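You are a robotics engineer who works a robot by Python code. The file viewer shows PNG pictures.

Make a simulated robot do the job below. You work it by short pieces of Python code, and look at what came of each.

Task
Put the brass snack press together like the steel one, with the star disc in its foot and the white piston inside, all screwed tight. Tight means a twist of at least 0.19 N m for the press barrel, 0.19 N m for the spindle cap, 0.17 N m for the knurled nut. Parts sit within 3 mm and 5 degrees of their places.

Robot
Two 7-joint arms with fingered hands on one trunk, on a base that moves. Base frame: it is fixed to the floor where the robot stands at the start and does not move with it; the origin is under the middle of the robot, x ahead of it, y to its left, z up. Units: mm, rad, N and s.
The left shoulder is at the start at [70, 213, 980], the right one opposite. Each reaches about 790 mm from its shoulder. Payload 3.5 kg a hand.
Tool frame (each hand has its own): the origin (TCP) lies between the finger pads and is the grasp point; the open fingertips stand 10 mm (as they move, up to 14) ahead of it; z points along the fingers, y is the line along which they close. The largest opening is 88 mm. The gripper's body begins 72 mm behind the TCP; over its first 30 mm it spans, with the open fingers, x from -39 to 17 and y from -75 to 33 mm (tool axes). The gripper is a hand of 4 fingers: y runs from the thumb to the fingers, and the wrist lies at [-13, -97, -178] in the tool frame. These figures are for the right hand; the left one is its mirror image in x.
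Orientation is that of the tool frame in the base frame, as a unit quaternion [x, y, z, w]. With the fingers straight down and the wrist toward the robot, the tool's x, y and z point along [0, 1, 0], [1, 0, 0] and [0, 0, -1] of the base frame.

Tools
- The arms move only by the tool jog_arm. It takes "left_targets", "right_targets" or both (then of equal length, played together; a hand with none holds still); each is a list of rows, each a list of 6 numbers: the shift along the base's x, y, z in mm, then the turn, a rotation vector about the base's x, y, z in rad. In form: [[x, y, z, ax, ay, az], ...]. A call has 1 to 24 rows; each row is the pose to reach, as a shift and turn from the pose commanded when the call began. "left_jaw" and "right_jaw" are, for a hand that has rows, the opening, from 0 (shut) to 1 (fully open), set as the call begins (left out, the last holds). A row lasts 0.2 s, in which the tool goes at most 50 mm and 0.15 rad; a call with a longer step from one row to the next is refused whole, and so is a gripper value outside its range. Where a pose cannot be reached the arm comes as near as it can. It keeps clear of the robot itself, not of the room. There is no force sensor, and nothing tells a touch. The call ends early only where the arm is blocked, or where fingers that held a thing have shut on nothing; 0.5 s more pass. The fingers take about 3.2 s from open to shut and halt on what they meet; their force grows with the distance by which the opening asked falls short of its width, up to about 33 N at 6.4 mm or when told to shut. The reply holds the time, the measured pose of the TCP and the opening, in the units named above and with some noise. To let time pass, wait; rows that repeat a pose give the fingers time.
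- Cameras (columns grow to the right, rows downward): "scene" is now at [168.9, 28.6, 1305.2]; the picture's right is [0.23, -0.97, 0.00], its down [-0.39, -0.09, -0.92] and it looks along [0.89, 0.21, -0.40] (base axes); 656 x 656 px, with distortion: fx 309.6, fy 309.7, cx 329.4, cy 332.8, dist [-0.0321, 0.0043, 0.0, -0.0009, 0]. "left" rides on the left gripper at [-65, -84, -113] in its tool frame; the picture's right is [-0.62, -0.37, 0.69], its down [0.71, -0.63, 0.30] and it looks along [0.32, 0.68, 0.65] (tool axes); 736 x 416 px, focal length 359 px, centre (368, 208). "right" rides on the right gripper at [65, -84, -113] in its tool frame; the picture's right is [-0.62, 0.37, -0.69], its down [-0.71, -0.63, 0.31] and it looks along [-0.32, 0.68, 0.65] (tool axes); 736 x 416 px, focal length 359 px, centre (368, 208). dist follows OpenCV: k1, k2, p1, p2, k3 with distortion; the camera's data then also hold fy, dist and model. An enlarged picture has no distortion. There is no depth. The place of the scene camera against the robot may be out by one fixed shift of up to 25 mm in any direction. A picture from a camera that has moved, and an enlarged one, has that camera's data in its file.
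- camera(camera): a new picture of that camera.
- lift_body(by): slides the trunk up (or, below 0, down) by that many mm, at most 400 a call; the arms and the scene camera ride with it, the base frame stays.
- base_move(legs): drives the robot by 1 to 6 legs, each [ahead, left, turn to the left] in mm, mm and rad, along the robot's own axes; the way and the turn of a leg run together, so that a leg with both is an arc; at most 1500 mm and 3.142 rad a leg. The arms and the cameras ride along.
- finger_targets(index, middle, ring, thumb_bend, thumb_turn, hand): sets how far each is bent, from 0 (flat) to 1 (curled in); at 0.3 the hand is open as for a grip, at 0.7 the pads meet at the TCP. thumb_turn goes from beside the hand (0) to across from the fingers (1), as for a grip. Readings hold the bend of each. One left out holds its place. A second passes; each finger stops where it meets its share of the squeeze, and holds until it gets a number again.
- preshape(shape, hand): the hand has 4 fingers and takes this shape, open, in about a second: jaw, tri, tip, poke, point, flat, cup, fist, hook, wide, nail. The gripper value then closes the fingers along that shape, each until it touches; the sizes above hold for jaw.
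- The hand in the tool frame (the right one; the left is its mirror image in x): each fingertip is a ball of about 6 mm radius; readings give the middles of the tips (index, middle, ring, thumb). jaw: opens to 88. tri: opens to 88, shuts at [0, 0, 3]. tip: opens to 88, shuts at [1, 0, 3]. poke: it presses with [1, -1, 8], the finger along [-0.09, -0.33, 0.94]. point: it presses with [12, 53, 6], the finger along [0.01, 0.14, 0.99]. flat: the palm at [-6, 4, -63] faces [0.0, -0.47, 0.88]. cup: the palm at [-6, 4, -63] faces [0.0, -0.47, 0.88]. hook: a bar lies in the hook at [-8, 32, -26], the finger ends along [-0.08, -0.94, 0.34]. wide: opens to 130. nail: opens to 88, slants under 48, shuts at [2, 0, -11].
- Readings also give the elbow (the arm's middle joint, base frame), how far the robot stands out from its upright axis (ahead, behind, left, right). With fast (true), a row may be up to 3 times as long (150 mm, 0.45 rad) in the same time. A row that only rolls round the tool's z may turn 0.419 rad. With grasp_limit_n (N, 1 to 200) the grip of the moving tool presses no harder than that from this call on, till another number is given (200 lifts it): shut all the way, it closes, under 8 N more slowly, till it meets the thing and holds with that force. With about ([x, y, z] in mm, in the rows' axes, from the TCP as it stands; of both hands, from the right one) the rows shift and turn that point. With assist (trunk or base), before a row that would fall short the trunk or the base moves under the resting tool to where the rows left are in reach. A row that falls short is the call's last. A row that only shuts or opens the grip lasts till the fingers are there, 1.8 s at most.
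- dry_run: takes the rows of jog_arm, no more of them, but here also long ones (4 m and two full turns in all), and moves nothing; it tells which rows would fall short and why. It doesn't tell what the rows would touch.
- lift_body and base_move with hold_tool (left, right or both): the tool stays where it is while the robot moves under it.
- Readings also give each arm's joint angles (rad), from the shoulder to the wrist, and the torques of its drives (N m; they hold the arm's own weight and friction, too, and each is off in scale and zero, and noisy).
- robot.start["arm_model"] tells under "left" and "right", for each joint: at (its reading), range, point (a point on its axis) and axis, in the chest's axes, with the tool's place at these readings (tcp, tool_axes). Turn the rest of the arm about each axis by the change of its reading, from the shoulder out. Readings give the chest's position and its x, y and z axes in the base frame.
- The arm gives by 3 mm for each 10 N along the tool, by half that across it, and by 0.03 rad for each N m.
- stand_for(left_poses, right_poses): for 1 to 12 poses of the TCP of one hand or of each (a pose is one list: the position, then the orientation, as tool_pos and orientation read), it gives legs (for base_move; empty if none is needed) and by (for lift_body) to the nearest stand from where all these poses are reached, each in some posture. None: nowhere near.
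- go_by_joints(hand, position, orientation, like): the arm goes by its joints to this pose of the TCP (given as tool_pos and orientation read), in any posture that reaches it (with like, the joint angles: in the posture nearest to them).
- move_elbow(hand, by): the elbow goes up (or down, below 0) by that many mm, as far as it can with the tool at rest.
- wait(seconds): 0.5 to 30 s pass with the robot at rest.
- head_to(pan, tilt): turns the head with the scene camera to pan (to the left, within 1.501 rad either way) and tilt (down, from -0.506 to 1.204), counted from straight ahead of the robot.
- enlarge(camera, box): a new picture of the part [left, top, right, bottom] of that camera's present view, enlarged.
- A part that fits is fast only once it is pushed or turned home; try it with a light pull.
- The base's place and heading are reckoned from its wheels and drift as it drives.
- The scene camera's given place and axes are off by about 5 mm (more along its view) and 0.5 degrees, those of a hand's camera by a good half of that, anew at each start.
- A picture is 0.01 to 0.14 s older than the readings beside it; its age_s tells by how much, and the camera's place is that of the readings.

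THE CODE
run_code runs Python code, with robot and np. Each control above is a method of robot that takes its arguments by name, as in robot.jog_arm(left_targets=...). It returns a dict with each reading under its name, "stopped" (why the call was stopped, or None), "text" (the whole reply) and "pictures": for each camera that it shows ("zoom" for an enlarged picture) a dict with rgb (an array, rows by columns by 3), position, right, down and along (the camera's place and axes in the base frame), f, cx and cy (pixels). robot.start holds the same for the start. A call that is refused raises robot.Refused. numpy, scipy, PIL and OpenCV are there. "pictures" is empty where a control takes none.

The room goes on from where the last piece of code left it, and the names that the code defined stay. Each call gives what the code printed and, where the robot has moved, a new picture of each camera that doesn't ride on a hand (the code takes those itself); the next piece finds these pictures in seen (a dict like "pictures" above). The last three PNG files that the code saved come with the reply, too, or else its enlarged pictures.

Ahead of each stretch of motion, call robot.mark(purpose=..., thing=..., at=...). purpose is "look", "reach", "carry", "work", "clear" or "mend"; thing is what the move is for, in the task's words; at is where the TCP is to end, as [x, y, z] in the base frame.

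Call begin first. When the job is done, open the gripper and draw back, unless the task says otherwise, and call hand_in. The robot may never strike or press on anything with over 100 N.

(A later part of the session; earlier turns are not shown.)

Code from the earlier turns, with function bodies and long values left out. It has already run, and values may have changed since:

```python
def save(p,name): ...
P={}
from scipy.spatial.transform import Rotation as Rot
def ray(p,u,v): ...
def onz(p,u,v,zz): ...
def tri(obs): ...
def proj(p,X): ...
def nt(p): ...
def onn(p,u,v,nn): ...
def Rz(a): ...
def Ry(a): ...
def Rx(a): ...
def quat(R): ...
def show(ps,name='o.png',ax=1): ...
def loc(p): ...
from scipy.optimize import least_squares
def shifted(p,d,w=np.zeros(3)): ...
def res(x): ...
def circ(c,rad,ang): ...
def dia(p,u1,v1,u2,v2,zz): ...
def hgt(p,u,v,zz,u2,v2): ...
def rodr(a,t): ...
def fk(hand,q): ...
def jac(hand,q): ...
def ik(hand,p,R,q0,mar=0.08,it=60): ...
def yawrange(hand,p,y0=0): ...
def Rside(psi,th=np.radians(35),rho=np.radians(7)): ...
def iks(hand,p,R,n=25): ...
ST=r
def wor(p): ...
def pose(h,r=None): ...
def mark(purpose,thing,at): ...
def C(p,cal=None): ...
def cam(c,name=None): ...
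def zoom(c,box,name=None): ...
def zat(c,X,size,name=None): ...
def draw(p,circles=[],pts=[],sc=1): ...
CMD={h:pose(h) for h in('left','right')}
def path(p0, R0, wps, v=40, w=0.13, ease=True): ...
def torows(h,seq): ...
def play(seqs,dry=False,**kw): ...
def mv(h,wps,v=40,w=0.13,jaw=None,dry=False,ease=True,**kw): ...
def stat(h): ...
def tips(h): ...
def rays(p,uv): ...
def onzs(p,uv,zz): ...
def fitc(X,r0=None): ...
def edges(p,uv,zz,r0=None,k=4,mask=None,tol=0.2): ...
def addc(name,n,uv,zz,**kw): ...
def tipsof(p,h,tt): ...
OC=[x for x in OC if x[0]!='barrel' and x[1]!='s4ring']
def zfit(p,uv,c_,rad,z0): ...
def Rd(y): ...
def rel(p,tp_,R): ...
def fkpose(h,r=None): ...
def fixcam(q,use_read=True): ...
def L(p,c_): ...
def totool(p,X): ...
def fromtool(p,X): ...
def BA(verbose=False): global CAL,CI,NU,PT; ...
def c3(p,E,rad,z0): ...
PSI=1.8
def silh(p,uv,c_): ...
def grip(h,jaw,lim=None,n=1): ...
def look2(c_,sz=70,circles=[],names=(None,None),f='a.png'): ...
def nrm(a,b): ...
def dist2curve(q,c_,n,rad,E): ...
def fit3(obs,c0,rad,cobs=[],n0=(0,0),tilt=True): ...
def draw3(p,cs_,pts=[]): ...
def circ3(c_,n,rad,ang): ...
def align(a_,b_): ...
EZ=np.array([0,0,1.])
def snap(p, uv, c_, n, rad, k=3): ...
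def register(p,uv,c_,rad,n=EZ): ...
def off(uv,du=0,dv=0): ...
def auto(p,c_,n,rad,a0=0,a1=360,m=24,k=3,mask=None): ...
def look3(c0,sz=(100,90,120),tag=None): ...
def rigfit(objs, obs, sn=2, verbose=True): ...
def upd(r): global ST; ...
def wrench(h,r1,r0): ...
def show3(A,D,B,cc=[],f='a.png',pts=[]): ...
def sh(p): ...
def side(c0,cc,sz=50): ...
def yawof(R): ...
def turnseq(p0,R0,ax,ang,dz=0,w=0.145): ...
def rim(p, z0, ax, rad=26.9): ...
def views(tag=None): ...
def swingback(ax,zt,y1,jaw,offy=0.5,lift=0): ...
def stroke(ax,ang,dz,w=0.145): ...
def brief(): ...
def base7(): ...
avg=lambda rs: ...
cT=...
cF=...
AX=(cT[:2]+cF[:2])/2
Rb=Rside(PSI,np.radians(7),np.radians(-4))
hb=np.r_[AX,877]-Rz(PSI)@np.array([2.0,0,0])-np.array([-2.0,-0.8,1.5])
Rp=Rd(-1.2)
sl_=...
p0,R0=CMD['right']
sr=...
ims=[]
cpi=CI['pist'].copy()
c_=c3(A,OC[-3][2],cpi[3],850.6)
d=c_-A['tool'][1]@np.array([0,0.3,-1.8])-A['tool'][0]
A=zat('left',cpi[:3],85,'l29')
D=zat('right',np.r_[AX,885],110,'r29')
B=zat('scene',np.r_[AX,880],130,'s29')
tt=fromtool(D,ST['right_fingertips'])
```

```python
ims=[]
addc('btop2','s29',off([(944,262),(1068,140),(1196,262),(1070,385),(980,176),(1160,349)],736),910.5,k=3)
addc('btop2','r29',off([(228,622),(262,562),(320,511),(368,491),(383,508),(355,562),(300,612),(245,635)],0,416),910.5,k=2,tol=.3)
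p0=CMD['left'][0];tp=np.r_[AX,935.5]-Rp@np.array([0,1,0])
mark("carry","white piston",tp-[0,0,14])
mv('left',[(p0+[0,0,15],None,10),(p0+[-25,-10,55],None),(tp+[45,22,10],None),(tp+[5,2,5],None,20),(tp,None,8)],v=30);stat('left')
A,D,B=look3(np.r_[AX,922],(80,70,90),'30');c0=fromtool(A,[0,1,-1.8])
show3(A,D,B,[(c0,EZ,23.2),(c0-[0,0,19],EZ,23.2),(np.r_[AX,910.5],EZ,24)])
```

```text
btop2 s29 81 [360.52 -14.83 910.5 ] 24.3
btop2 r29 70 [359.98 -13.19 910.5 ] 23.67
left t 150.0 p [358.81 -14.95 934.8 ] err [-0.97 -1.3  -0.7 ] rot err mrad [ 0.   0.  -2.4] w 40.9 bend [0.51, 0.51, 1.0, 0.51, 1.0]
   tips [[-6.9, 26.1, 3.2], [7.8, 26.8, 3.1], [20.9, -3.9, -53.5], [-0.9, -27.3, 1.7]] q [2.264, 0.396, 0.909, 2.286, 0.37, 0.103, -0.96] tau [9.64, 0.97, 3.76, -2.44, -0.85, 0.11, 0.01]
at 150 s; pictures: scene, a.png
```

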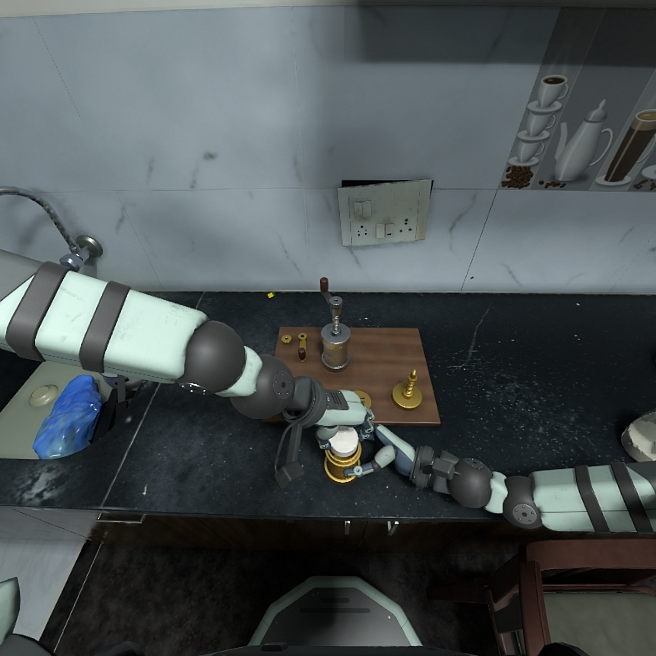

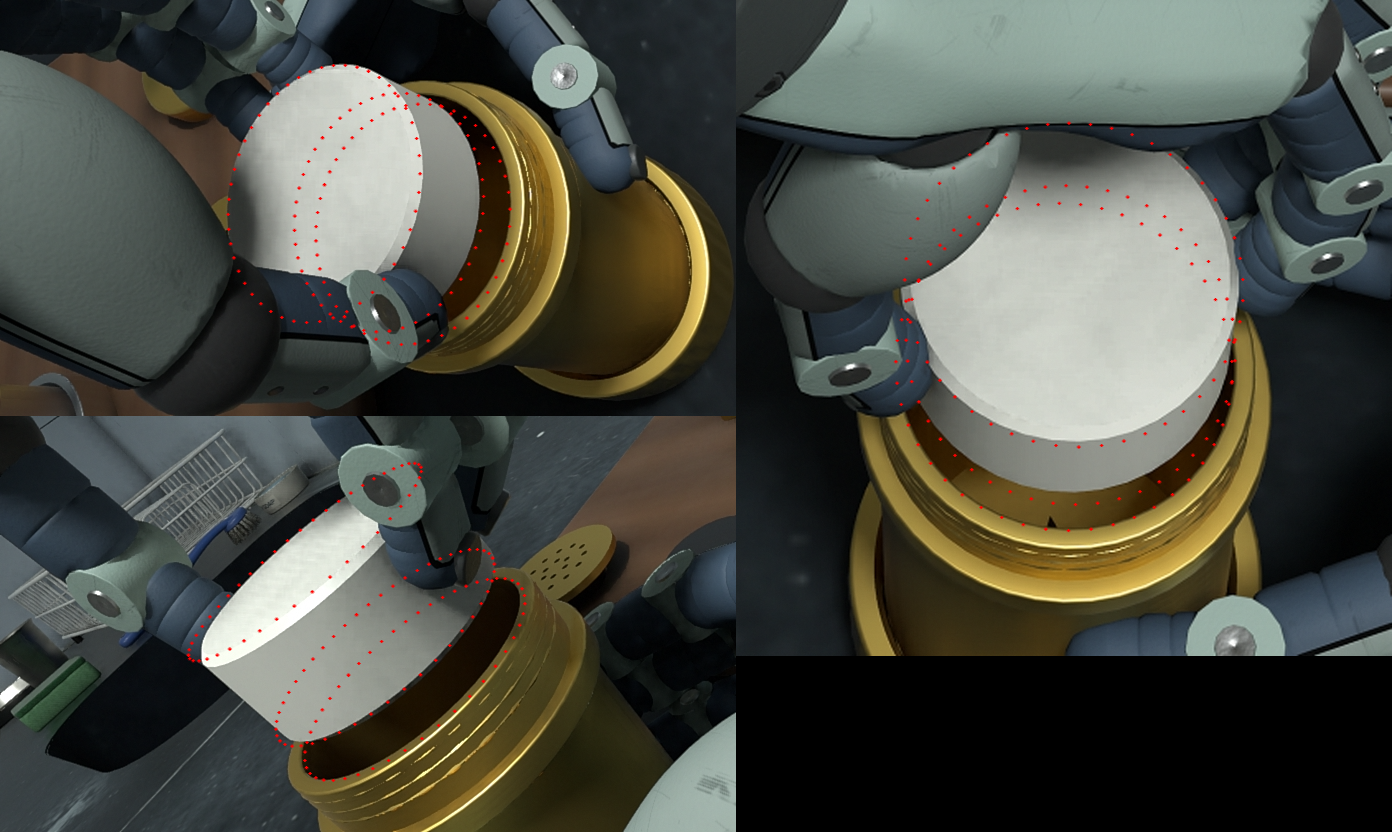

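```python
R_=rigfit({'bar':(np.r_[AX,910.5],EZ,[3,3,1,.005,.005]),'pis':(c0,EZ,[5,5,5,.1,.1])},[
('c','bar',0,24.05,A,[(425,95),(465,108),(495,145),(510,210),(495,275),(465,320)]),
('c','bar',0,24.05,D,off([(505,579),(521,600),(495,655),(440,715),(380,763),(330,780),(305,762)],0,416)),
('c','bar',0,24.05,P['s29'],OC[-2][2][::8]),
('c','bar',0,24.05,P['r29'],OC[-1][2][::8]),
('c','bar',0,24.05,B,off([(905,425),(950,490),(1010,523),(1070,531),(1150,508),(1210,450),(1235,370)],736)),
('c','pis',0,23.2,A,[(229,215),(243,155),(278,95),(340,64),(395,88),(421,150),(418,215),(402,255)]),
('c','pis',0,23.2,B,off([(1190,170),(1228,228),(1238,295),(1215,368),(1150,426),(1075,441),(1000,423),(940,375)],736)),
('c','pis',0,23.2,D,off([(203,660),(225,665),(280,638),(340,588),(378,550)],0,416)),
('c','pis',-18,23.2,A,[(455,122),(477,170),(477,225),(455,275)]),
('c','pis',-18,23.2,B,off([(950,440),(1010,480),(1075,492),(1150,470),(1205,418)],736)),
('c','pis',-18,23.2,D,off([(300,742),(335,735),(390,698),(440,652),(475,612)],0,416)),
('s','pis',0,23.2,D,off([(220,678),(280,732)],0,416)),
])
cT,nB=R_['pis'];print('top',cT-R_['bar'][0],'bottom',cT-19*nB-R_['bar'][0])
```

```text
c bar 0 left 0.52; c bar 0 right 0.11; c bar 0 scene 0.19; c bar 0 right 0.08; c bar 0 scene 0.36; c pis 0 left 0.41; c pis 0 scene 0.06; c pis 0 right 0.17; c pis -18 left 0.11; c pis -18 scene 0.08; c pis -18 right 0.32; s pis 0 right 0.27; 
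cam shifts [ 0.58  1.12  0.29 -0.45 -1.53  1.15 -0.02  0.01 -0.48]
bar [359.77 -14.63 911.61] tilt mrad [-1.64  8.43] +- [0.45 0.39 0.71 3.38 3.93]
pis [360.75 -14.92 936.71] tilt mrad [-29.08 -10.38] +- [0.44 0.39 0.7  5.26 5.97]
top [ 0.98 -0.29 25.1 ] bottom [ 1.53 -0.09  6.11]
at 150 s; pictures: none, as the robot has not moved
```

```python
cB=R_['bar'][0];SH=R_['shift'];FRZ={'right':shifted(D,SH['right']),'scene':shifted(B,SH['scene'])}
mv('left',[(CMD['left'][0]+[-1.05,0.3,-4.6],align(nrm(-.026,-.012),EZ)@CMD['left'][1])],v=3);stat('left');free0=ST
A,D,B=look3(np.r_[AX,917],(80,60,80),'31');c0=cB+[0,0,20.5]
show3(A,D,B,[(c0,EZ,23.2),(c0-[0,0,18],EZ,23.2),(cB,EZ,24)])
```

```text
left t 150.9 p [359.61 -13.1  932.  ] err [0.88 0.25 1.1 ] rot err mrad [-1.71 -0.6  -1.48] w 40.9 bend [0.5, 0.5, 0.99, 0.52, 1.0]
   tips [[-6.4, 26.3, 4.3], [7.1, 27.8, 3.4], [20.9, -5.0, -50.5], [-0.9, -27.3, 1.7]] q [2.243, 0.41, 0.901, 2.276, 0.354, 0.087, -0.976] tau [9.01, 0.45, 3.81, -1.78, -0.85, 0.24, 0.01]
at 151 s; pictures: scene, a.png
```

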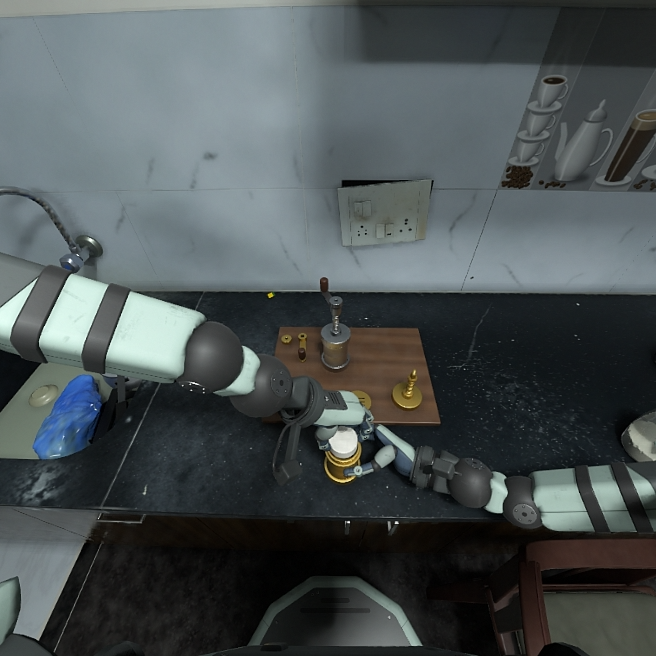

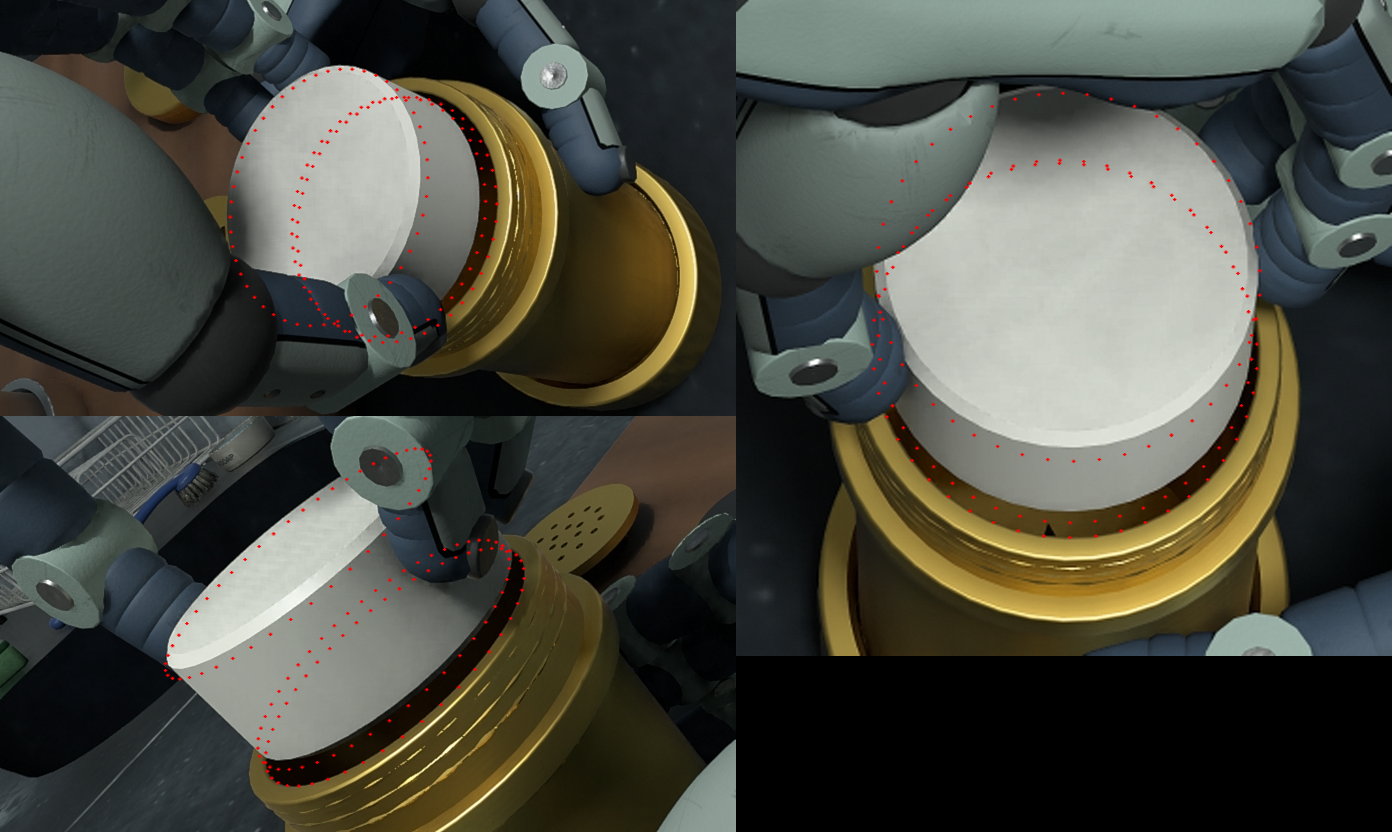

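```python
R_=rigfit({'bar':(cB,EZ,[3,3,1,.002,.002]),'pis':(c0+[.5,0,1.5],EZ,[5,5,5,.1,.1])},[
('c','bar',0,24.05,A,[(420,93),(455,108),(484,145),(497,210),(483,272),(458,312)]),
('c','bar',0,24.05,D,off([(512,547),(524,572),(500,632),(440,700),(370,758),(305,785),(265,770)],0,416)),
('c','bar',0,24.05,P['s29'],OC[-2][2][::8]),
('c','bar',0,24.05,P['r29'],OC[-1][2][::8]),
('c','bar',0,24.05,B,off([(887,425),(930,488),(1000,528),(1065,538),(1150,517),(1222,452),(1257,360)],736)),
('c','pis',0,23.2,A,[(226,215),(241,155),(278,95),(343,65),(395,92),(419,150),(416,215),(398,260)]),
('c','pis',0,23.2,B,off([(1020,90),(1190,120),(1240,185),(1258,265),(1232,358),(1160,425),(1070,447),(990,428),(925,378),(877,280)],736)),
('c','pis',0,23.2,D,off([(168,660),(190,668),(260,632),(330,574),(378,530)],0,416)),
('c','pis',-18,23.2,A,[(452,118),(476,170),(476,228),(455,278)]),
('c','pis',-18,23.2,B,off([(930,452),(995,497),(1068,511),(1150,490),(1215,432)],736)),
('c','pis',-18,23.2,D,off([(268,759),(310,753),(375,714),(435,662),(485,603)],0,416)),
('s','pis',0,23.2,D,off([(185,683),(245,741)],0,416)),
])
cT,nB=R_['pis'];print('top',cT-R_['bar'][0],'bottom',cT-19*nB-R_['bar'][0])
```

```text
c bar 0 left 0.42; c bar 0 right 0.26; c bar 0 scene 0.2; c bar 0 right 0.11; c bar 0 scene 0.23; c pis 0 left 0.15; c pis 0 scene 0.28; c pis 0 right 0.27; c pis -18 left 0.15; c pis -18 scene 0.25; c pis -18 right 0.56; s pis 0 right 0.34; 
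cam shifts [ 0.46  0.67  0.43 -0.42 -2.11  1.62 -0.01  0.06 -0.35]
bar [359.88 -14.61 911.83] tilt mrad [-0.16  2.36] +- [0.43 0.39 0.63 1.83 3.05]
pis [360.94 -14.56 933.09] tilt mrad [12.67  0.5 ] +- [0.42 0.39 0.63 5.79 8.42]
top [ 1.06  0.05 21.26] bottom [0.82 0.04 2.26]
at 151 s; pictures: none, as the robot has not moved
```

```python
cB=R_['bar'][0];SH=R_['shift'];FRZ={'right':shifted(D,SH['right']),'scene':shifted(B,SH['scene'])}
p0=CMD['left'][0]
mv('left',[(p0+[-0.85,0,-1],None,1.4),(p0+[-0.85,0,-8.3],None,2.5)],ease=False);stat('left');print(wrench('left',ST,free0))
A,D,B=look3(np.r_[AX,915],(80,60,80),'32');c0=cB+[0,0,13]
show3(A,D,B,[(c0,EZ,23.2),(cB,EZ,24)])
```

```text
left t 152.2 p [358.17 -15.03 923.5 ] err [ 0.29 -1.68  0.9 ] rot err mrad [ 0.46  1.2  -1.51] w 41.3 bend [0.51, 0.51, 1.0, 0.51, 1.0]
   tips [[-7.3, 26.6, 3.2], [7.1, 26.4, 3.7], [20.1, -4.4, -54.2], [-0.9, -27.3, 1.7]] q [2.22, 0.4, 0.89, 2.276, 0.346, 0.113, -0.988] tau [9.06, 0.52, 4.03, -1.65, -0.86, 0.17, 0.0]
[-0.44  0.37  0.86  0.03 -0.01 -0.01]
at 152 s; pictures: scene, a.png
```

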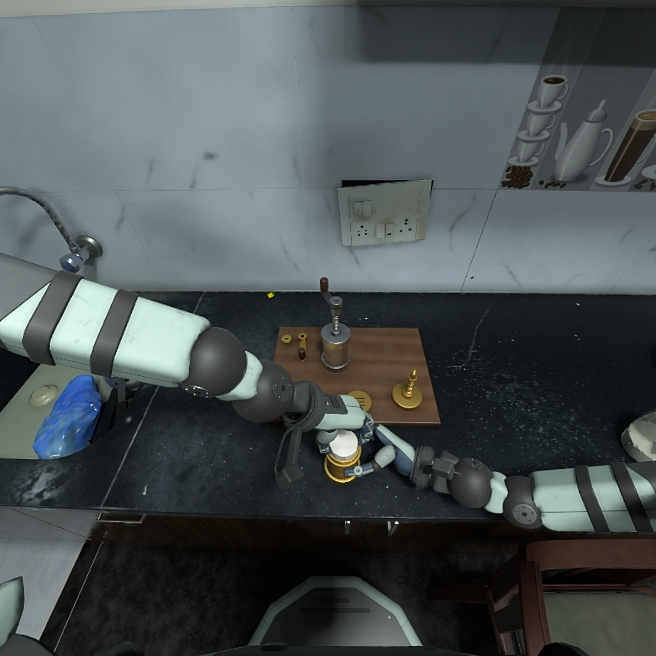

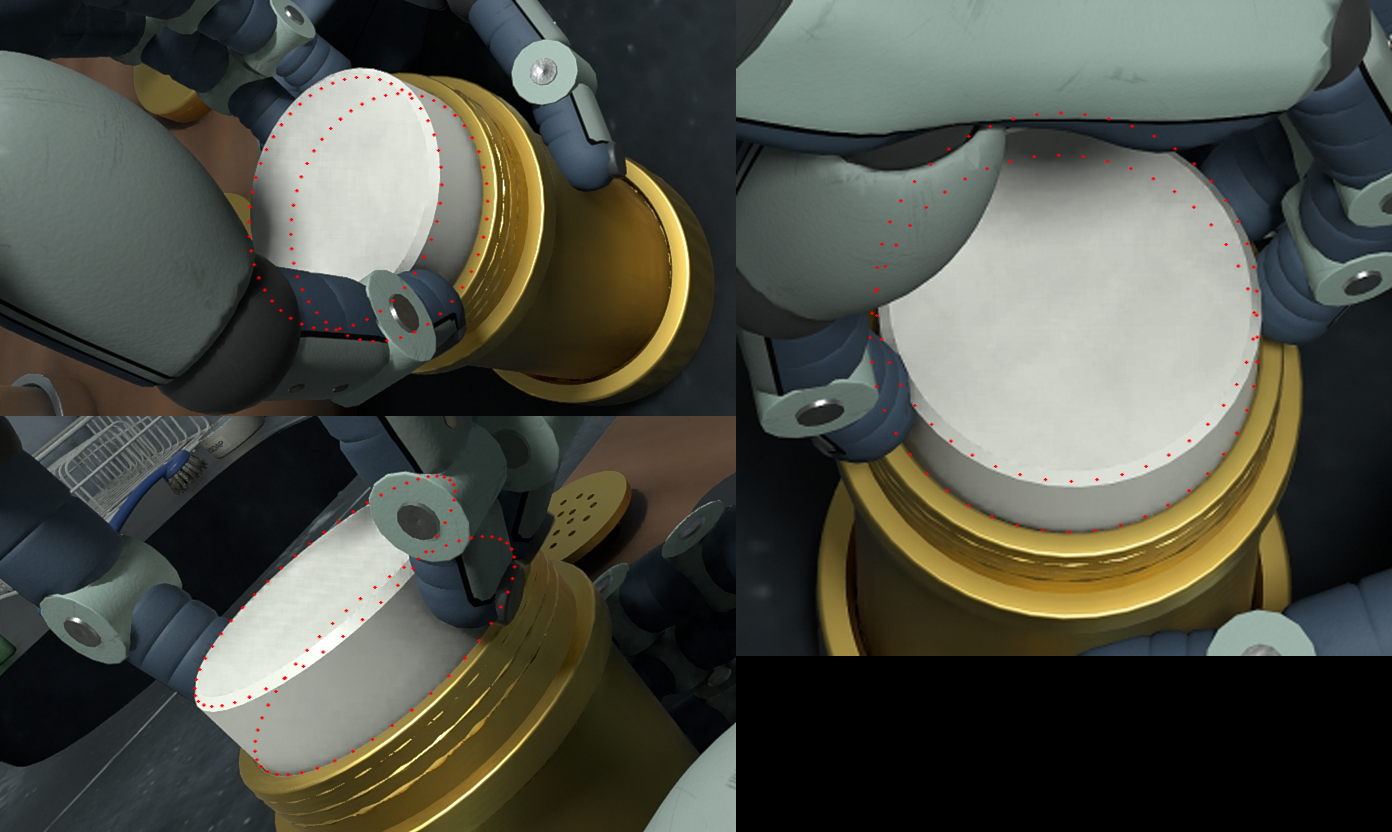

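```python
p0,R0=CMD['left']
mark("clear","white piston",p0+[0,0,30])
play({'left':[(p0,R0)]*2+path(p0,R0,[(p0+[0,0,32],Rd(-1.15))],v=14)},left_jaw=52/88);stat('left')
A,D,B=look3(np.r_[AX,900],(90,80,100),'33')
show3(A,D,B,[(np.r_[cB[:2],826.8+19.3],EZ,23.2),(cB,EZ,24)])
cp=np.array([499.3,-152.8,831.8])
show([zat('scene',cp+[0,0,85],45,'s33sq'),zat('scene',cp+[0,0,10],90,'s33cap')],'b.png')
```

```text
left t 154.6 p [356.38 -14.5  954.6 ] err [-1.5  -1.15 -0.  ] rot err mrad [-5.85  2.41 -5.  ] w 51.6 bend [0.46, 0.47, 0.95, 0.47, 1.0]
   tips [[-7.2, 32.2, 2.3], [7.3, 32.3, 3.8], [21.2, -6.7, -47.4], [0.2, -32.9, 1.7]] q [2.327, 0.401, 0.934, 2.307, 0.393, 0.084, -0.866] tau [8.57, 0.81, 3.41, -2.89, -0.75, 0.12, 0.01]
at 155 s; pictures: scene, a.png, b.png
```

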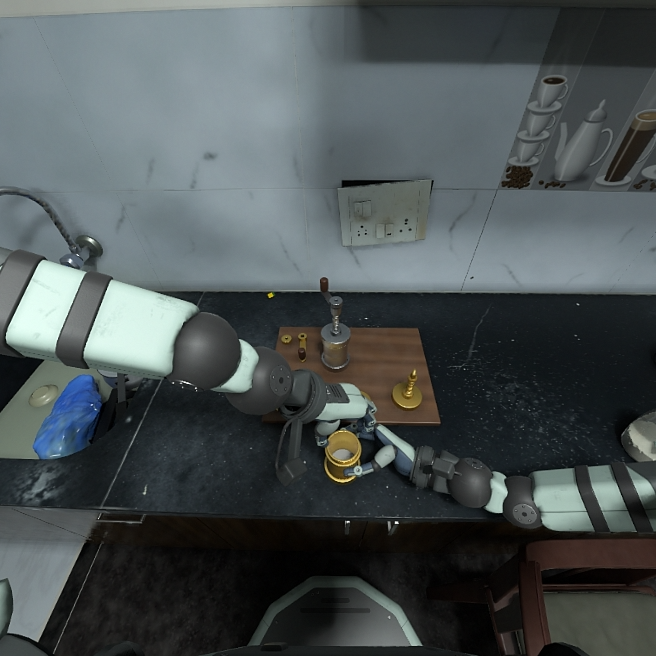

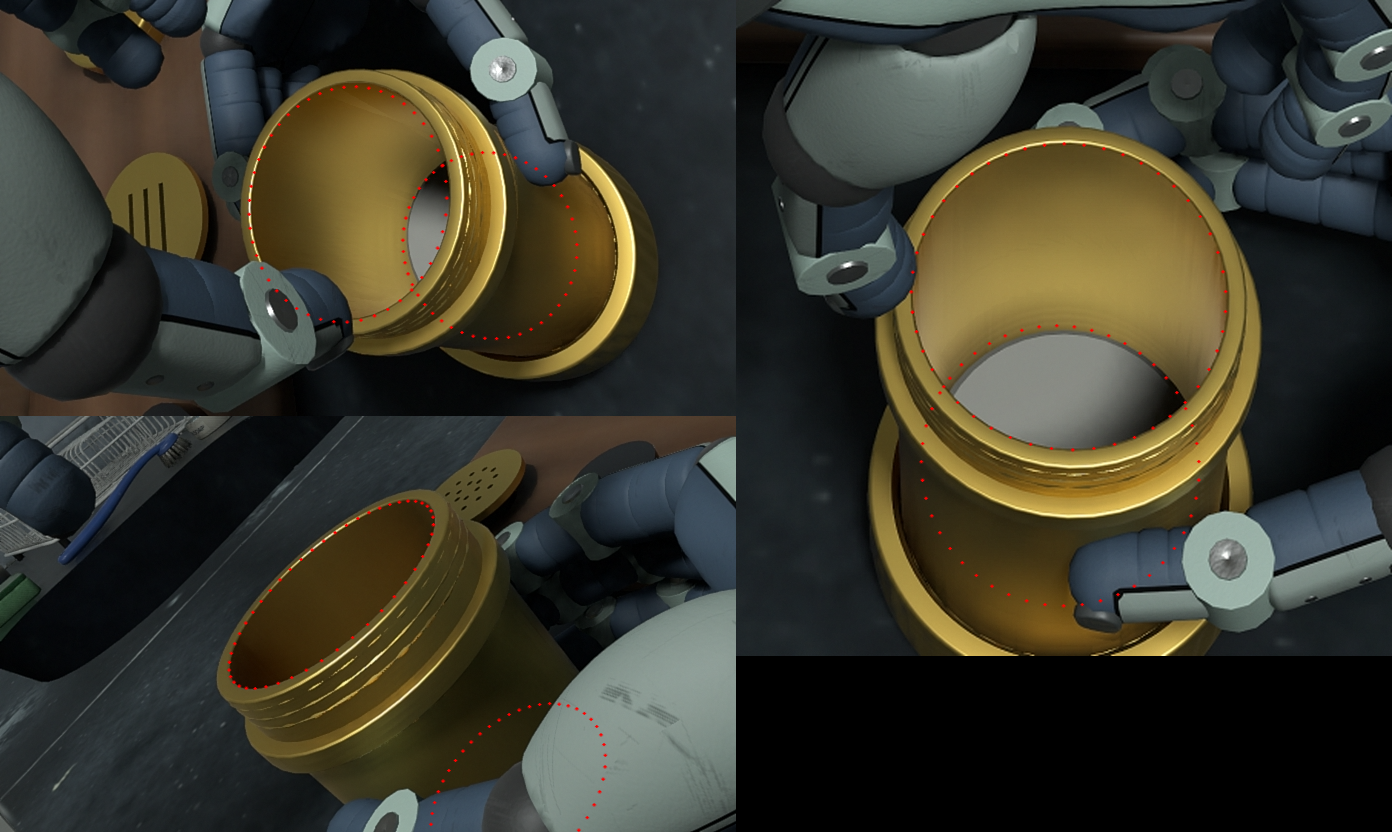

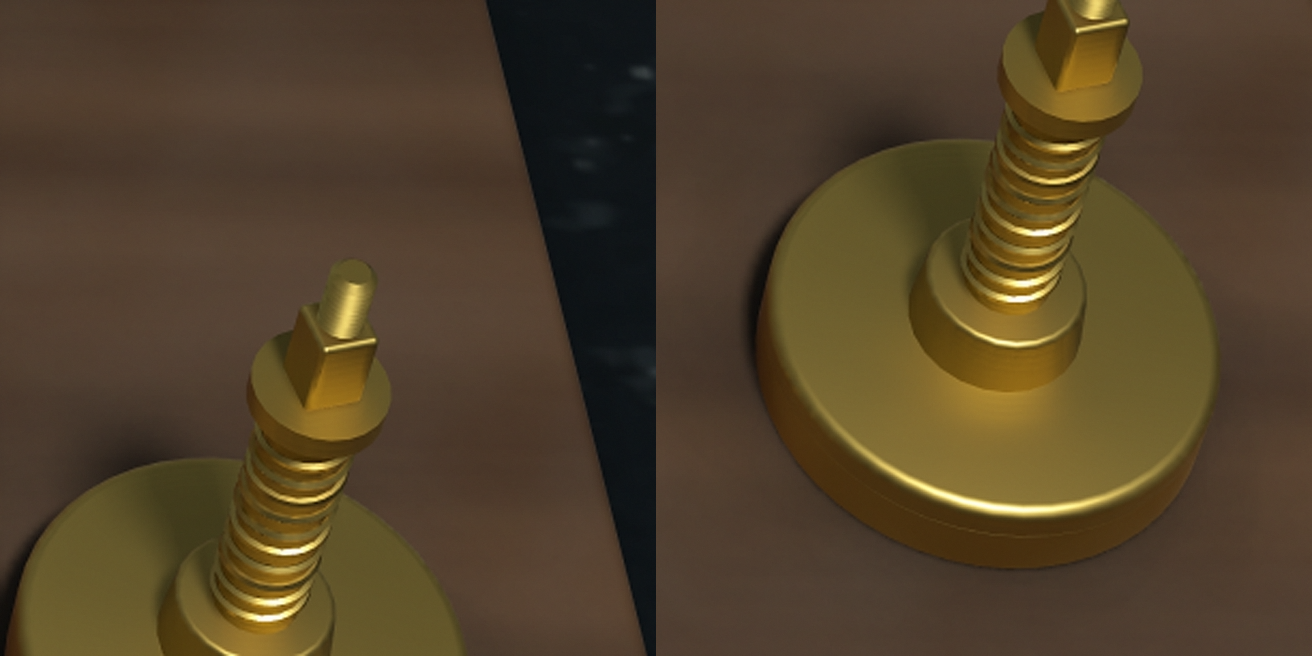

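```python
for zz in(970,1005):
    play({'left':[(np.r_[AX,zz],Rd(y)) for y in list(np.arange(-1.15,-3.1,-0.3))+list(np.arange(-3.1,0.01,0.25))]},dry=True)
Rc=Rd(-0.9)
mark("reach","spindle cap",np.r_[cp[:2],893])
wps=[([400,-55,968],Rd(-1.05)),(np.r_[cp[:2]+[-12,12],958],Rc),(np.r_[cp[:2],950],None,15),(np.r_[cp[:2],928],None,12)]
mv('left',wps,dry=True)
mv('left',wps,v=32,jaw=32/88);stat('left')
A=zat('left',cp+[0,0,50],125,'l34');A1=zat('left',cp+[0,0,80],40,'l34b');B=zat('scene',cp+[0,0,50],130,'s34')
FRZ={}
show3(A,A1,B,[(cp,EZ,32),(cp+[0,0,73],EZ,8.8)],pts=list(fromtool(A,ST['left_fingertips']))+[cp+[0,0,97]])
```

```text
every row is in reach
left fingertips at the last pose, as now bent (base frame): [[855.0, 552.0, 967.0], [849.0, 565.0, 967.0], [809.0, 561.0, 1017.0], [794.0, 530.0, 968.0]]
every row is in reach
left fingertips at the last pose, as now bent (base frame): [[855.0, 552.0, 1002.0], [849.0, 565.0, 1002.0], [809.0, 561.0, 1052.0], [794.0, 530.0, 1003.0]]
every row is in reach
left fingertips at the last pose, as now bent (base frame): [[1042.0, 483.0, 925.0], [1047.0, 497.0, 925.0], [1016.0, 523.0, 975.0], [984.0, 512.0, 926.0]]
left t 157.5 p [ 499.91 -152.06  927.5 ] err [ 0.61  0.74 -0.5 ] rot err mrad [-1.88 -2.11  3.8 ] w 33.0 bend [0.55, 0.55, 0.95, 0.55, 1.0]
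   tips [[-6.9, 22.0, 2.9], [7.4, 21.7, 2.7], [21.5, -6.4, -45.3], [0.7, -22.9, 3.1]] q [2.077, -0.129, 0.958, 1.475, 0.466, -0.079, -0.686] tau [11.72, 3.72, 3.29, -3.58, -0.73, 0.28, -0.03]
at 158 s; pictures: scene, a.png
```

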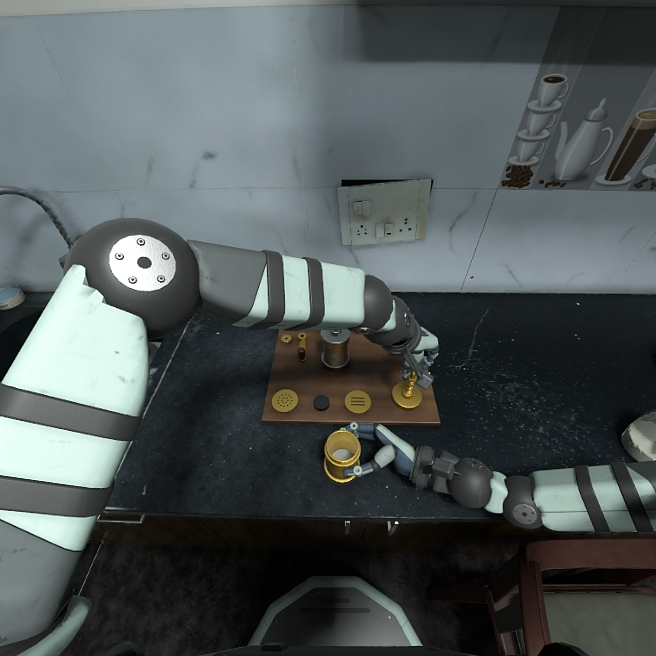

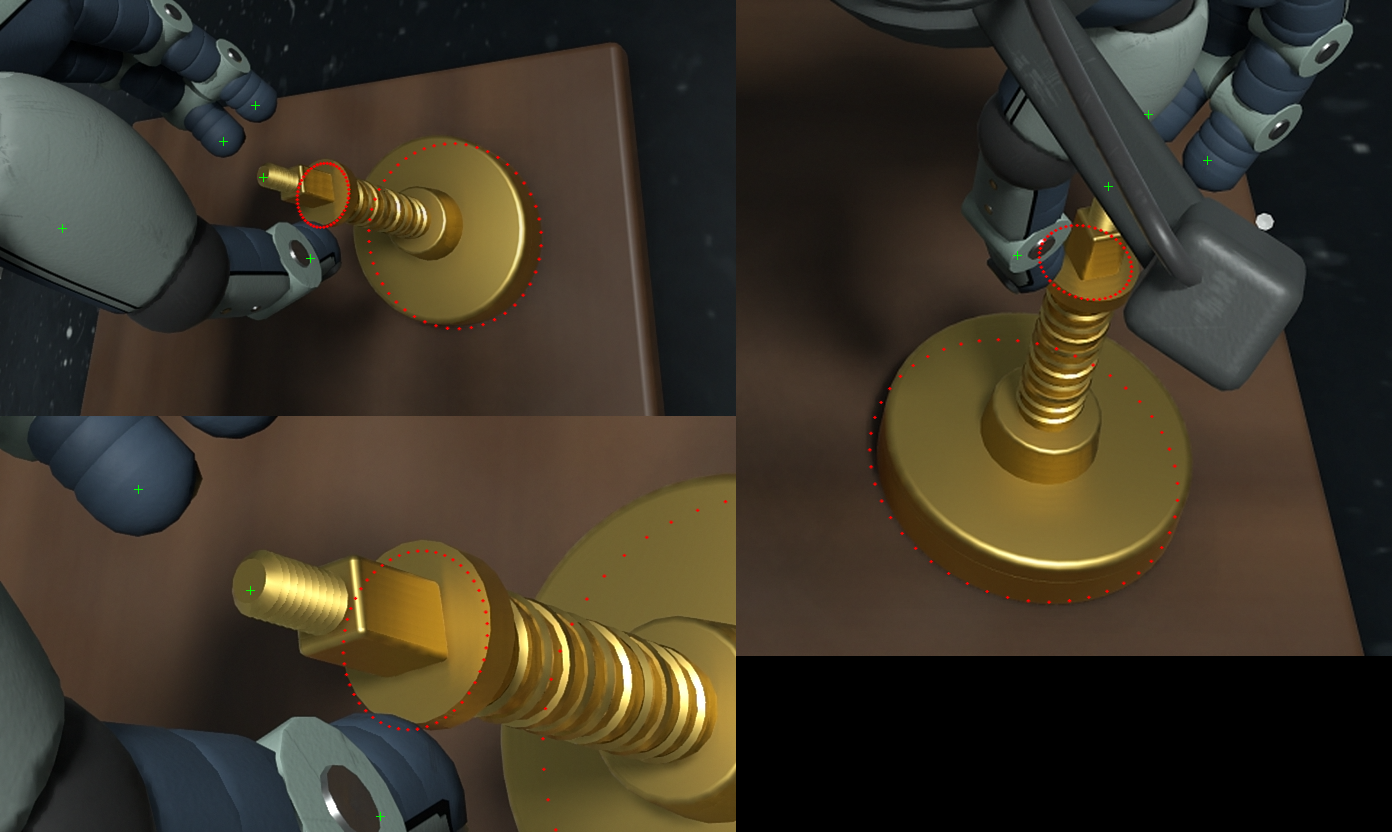

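```python
S1=P['s33sq'];S2=P['s33cap']
Xt,e=tri([(C(A1),249.5,586.5-416),(C(S1),353,271)]);print('tip',Xt,e)
def fitr(obs,c0,r0):
    o_=least_squares(lambda x:np.concatenate([dist2curve(C(p),x[:3],EZ,x[3],snap(p,uv_,c0,EZ,r0,2)) for p,uv_ in obs]),np.r_[c0,r0]);return o_.x,round(np.sqrt((o_.fun**2).mean()),2)
print('collar top',fitr([(A1,off([(380,556),(425,540),(470,565),(490,620),(470,690),(420,720),(360,705),(346,675)],0,416)),(S1,[(275,335),(250,365),(262,410),(320,440),(375,425),(391,390)])],cp+[0,0,73],8.8))
print('bottom',fitr([(A,[(510,165),(536,205),(540,255),(515,303),(470,326)]),(S2,off([(758,370),(790,460),(880,535),(1010,569),(1130,541),(1190,470)],656))],cp,32))
print('top',fitr([(A,[(357,215),(375,168),(440,136),(480,145),(375,285),(420,318)]),(S2,off([(775,250),(830,177),(950,139),(1140,205),(1205,290),(1218,350)],656))],cp+[0,0,13],32))
ca=np.r_[Xt[:2],0]
print('collar bottom',zfit(S1,[(315,459)],ca,9,900),zfit(A1,[(511,630-416)],ca,9,900))
sqs=[tri([(C(A1),*a_),(C(S1),*b_)]) for a_,b_ in[((447,658-416),(307,411)),((441,583-416),(362,401))]];print(sqs,np.linalg.norm(sqs[0][0]-sqs[1][0]))
print('square top',tri([(C(A1),361,628-416),(C(S1),327,348)]),tri([(C(A1),357,559-416),(C(S1),377,340)]))
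print(totool(A,Xt))
```

```text
tip [ 498.43 -153.05  930.02] [0.2, 0.2]
collar top (array([ 497.78, -153.18,  906.84,    8.98]), np.float64(0.05))
bottom (array([ 499.  , -153.62,  830.75,   31.66]), np.float64(0.28))
top (array([ 498.99, -153.88,  842.83,   31.33]), np.float64(0.35))
collar bottom 901.6811647710157 902.3712081829364
[(array([ 491.57, -149.87,  909.48]), [0.0, 0.0]), (array([ 491.67, -156.65,  911.18]), [0.2, 0.2])] 6.982430731236439
square top (array([ 494.21, -151.06,  919.34]), [0.2, 0.2]) (array([ 495.7 , -157.72,  918.87]), [0.3, 0.3])
[-1.67 -0.85 -2.33]
at 158 s; pictures: none, as the robot has not moved
```

```python
d=Xt-A['tool'][1]@np.array([0.1,0.3,-35.5])-A['tool'][0];print(d)
p0=CMD['left'][0]
mv('left',[(p0+[d[0],d[1],-12],None),(p0+d,None)],v=10,jaw=25/88);stat('left')
grip('left',4/88,7);stat('left')
A=zat('left',cp+[0,0,55],120,'l35');A1=zat('left',cp+[0,0,72],50,'l35b');B=zat('scene',cp+[0,0,50],130,'s35')
show3(A,A1,B,[([499,-153.6,831],EZ,31.7)],pts=list(fromtool(A,ST['left_fingertips']))+[Xt])
```

```text
[ -2.02  -0.23 -33.17]
left t 158.8 p [ 497.1  -153.73  895.2 ] err [-0.18 -0.7   0.37] rot err mrad [ 0.11 -2.    1.01] w 23.5 bend [0.58, 0.59, 0.95, 0.59, 1.0]
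   tips [[-7.8, 19.5, 4.0], [7.5, 18.3, 4.0], [20.4, -6.3, -46.9], [0.1, -18.9, 1.9]] q [2.014, -0.148, 0.918, 1.471, 0.433, -0.019, -0.698] tau [11.73, 2.94, 3.69, -3.89, -0.73, 0.31, 0.01]
left t 160.3 p [ 497.94 -152.96  893.4 ] err [ 0.66  0.08 -1.43] rot err mrad [ 0.11 -2.    1.01] w 7.8 bend [0.69, 0.69, 0.98, 0.66, 1.0]
   tips [[-7.1, 8.1, 2.6], [6.9, 8.1, 3.6], [21.0, -6.3, -49.2], [0.3, -10.3, 2.1]] q [2.011, -0.148, 0.918, 1.471, 0.431, -0.017, -0.698] tau [11.94, 3.39, 3.8, -4.11, -0.74, 0.42, 0.0]
at 160 s; pictures: scene, a.png
```

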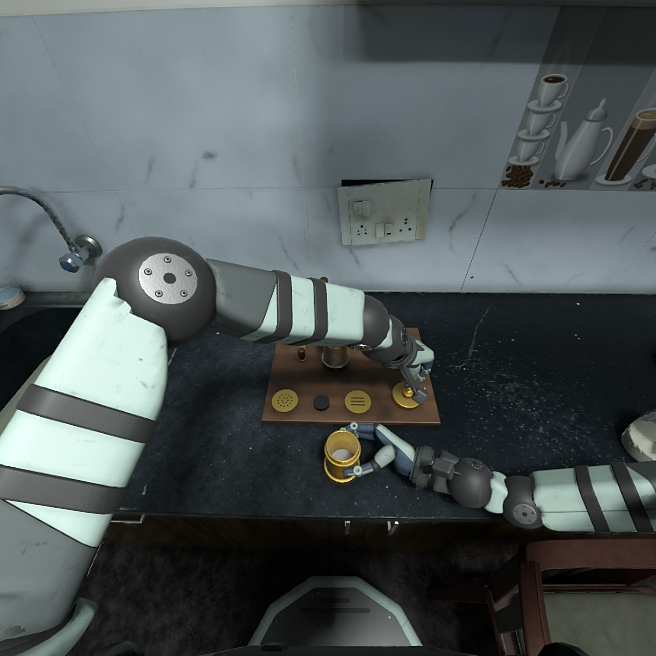

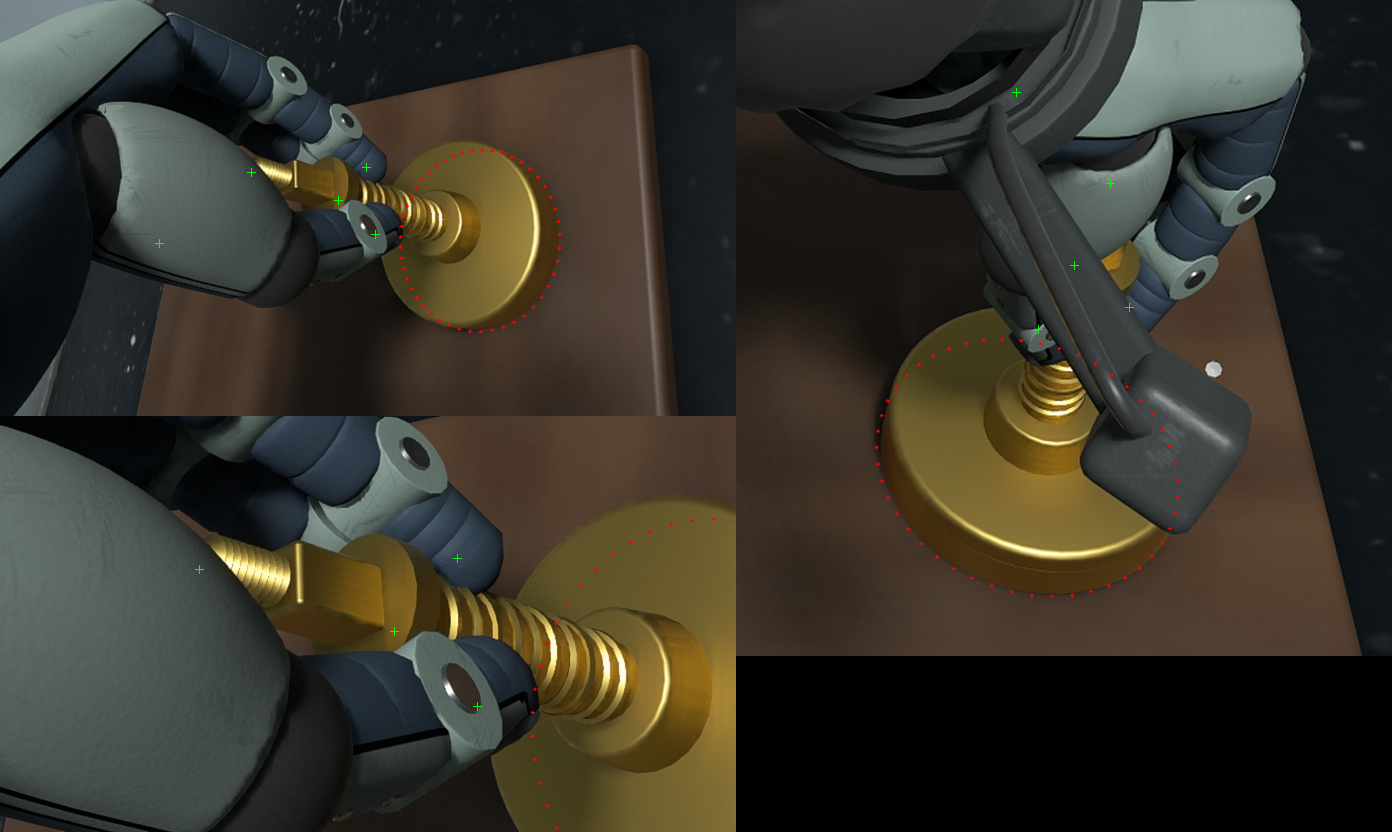

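```python
ZB=911.5
tp=np.r_[cB[:2],ZB+63+7]
mark("carry","spindle cap",tp-[0,0,10])
ctool=totool(A,[499.2,-153.8,831.3]);print(ctool)
p0=CMD['left'][0]
mv('left',[(p0+[0,0,10],None,6),(p0+[-4,8,45],None,18)]);stat('left')
c0=fromtool({'tool':pose('left')},ctool)
A=zat('left',c0+[0,0,50],120,'l36');D=zat('right',c0+[0,0,30],120,'r36');B=zat('scene',c0+[0,0,40],130,'s36');c0=fromtool(A,ctool)
show3(A,D,B,[(c0,EZ,31.7)])
```

```text
[ 0.58  1.63 62.66]
left t 161.7 p [ 491.86 -144.56  940.8 ] err [-1.42  0.47  0.97] rot err mrad [-1.88 -2.11  1.01] w 7.1 bend [0.68, 0.69, 1.0, 0.66, 1.0]
   tips [[-7.1, 8.1, 2.6], [6.9, 8.1, 3.6], [20.6, -3.2, -55.2], [-1.0, -9.5, 1.7]] q [2.124, -0.098, 0.963, 1.536, 0.464, -0.08, -0.663] tau [11.99, 4.24, 4.13, -4.96, -0.83, 0.41, -0.02]
at 162 s; pictures: scene, a.png
```

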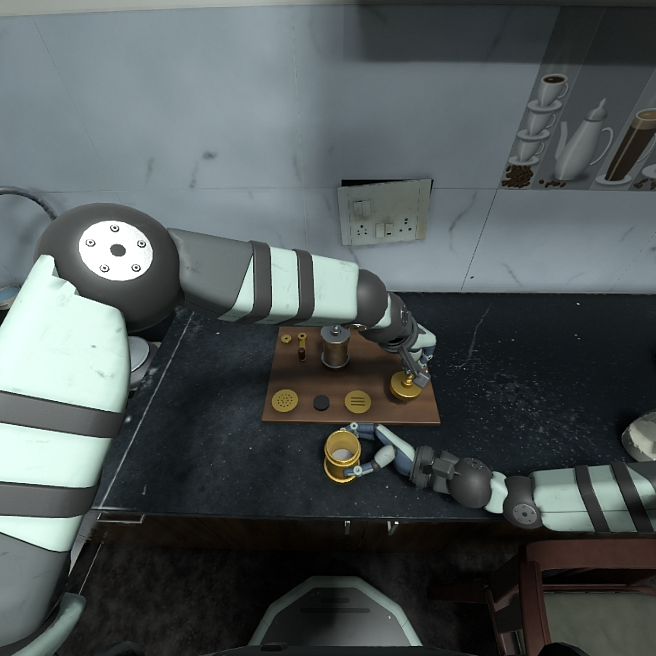

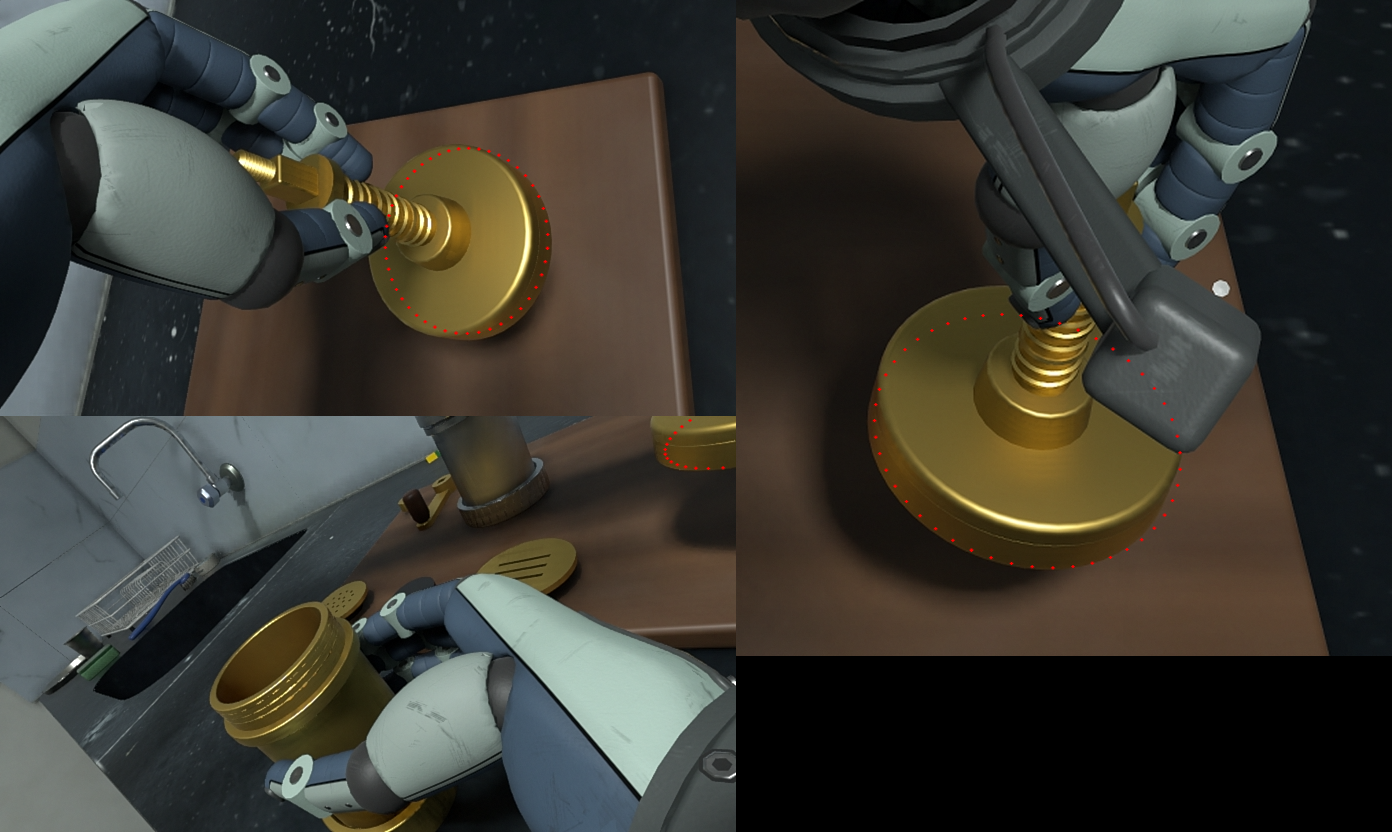

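```python
mv('left',[([465,-110,985],None),([420,-55,995],None),(tp+[10,-6,10],None,20),(tp+[0,0,2],None,8)],v=26);stat('left')
c0=fromtool({'tool':pose('left')},ctool)
A,D,B=look3(c0+[0,0,3],(95,75,100),'37');D1=zat('right',c0+[0,0,65],70,'r37b');A1=zat('left',c0+[0,0,75],50,'l37b');c0=fromtool(A,ctool)
show3(A,D,B,[(c0,EZ,31.7),(cB-[0,0,12],EZ,30)]);show([A1,D1],'b.png')
```

```text
left t 164.4 p [359.21 -13.55 983.7 ] err [-0.67  1.05  0.2 ] rot err mrad [0.   0.   1.01] w 5.9 bend [0.69, 0.69, 1.0, 0.67, 1.0]
   tips [[-7.3, 7.8, 2.5], [6.9, 8.1, 3.6], [20.6, -3.2, -55.2], [0.1, -10.6, 1.9]] q [2.44, 0.354, 1.018, 2.353, 0.55, 0.129, -0.489] tau [8.21, 1.63, 3.74, -4.31, -0.74, 0.54, -0.02]
at 164 s; pictures: scene, a.png, b.png
```

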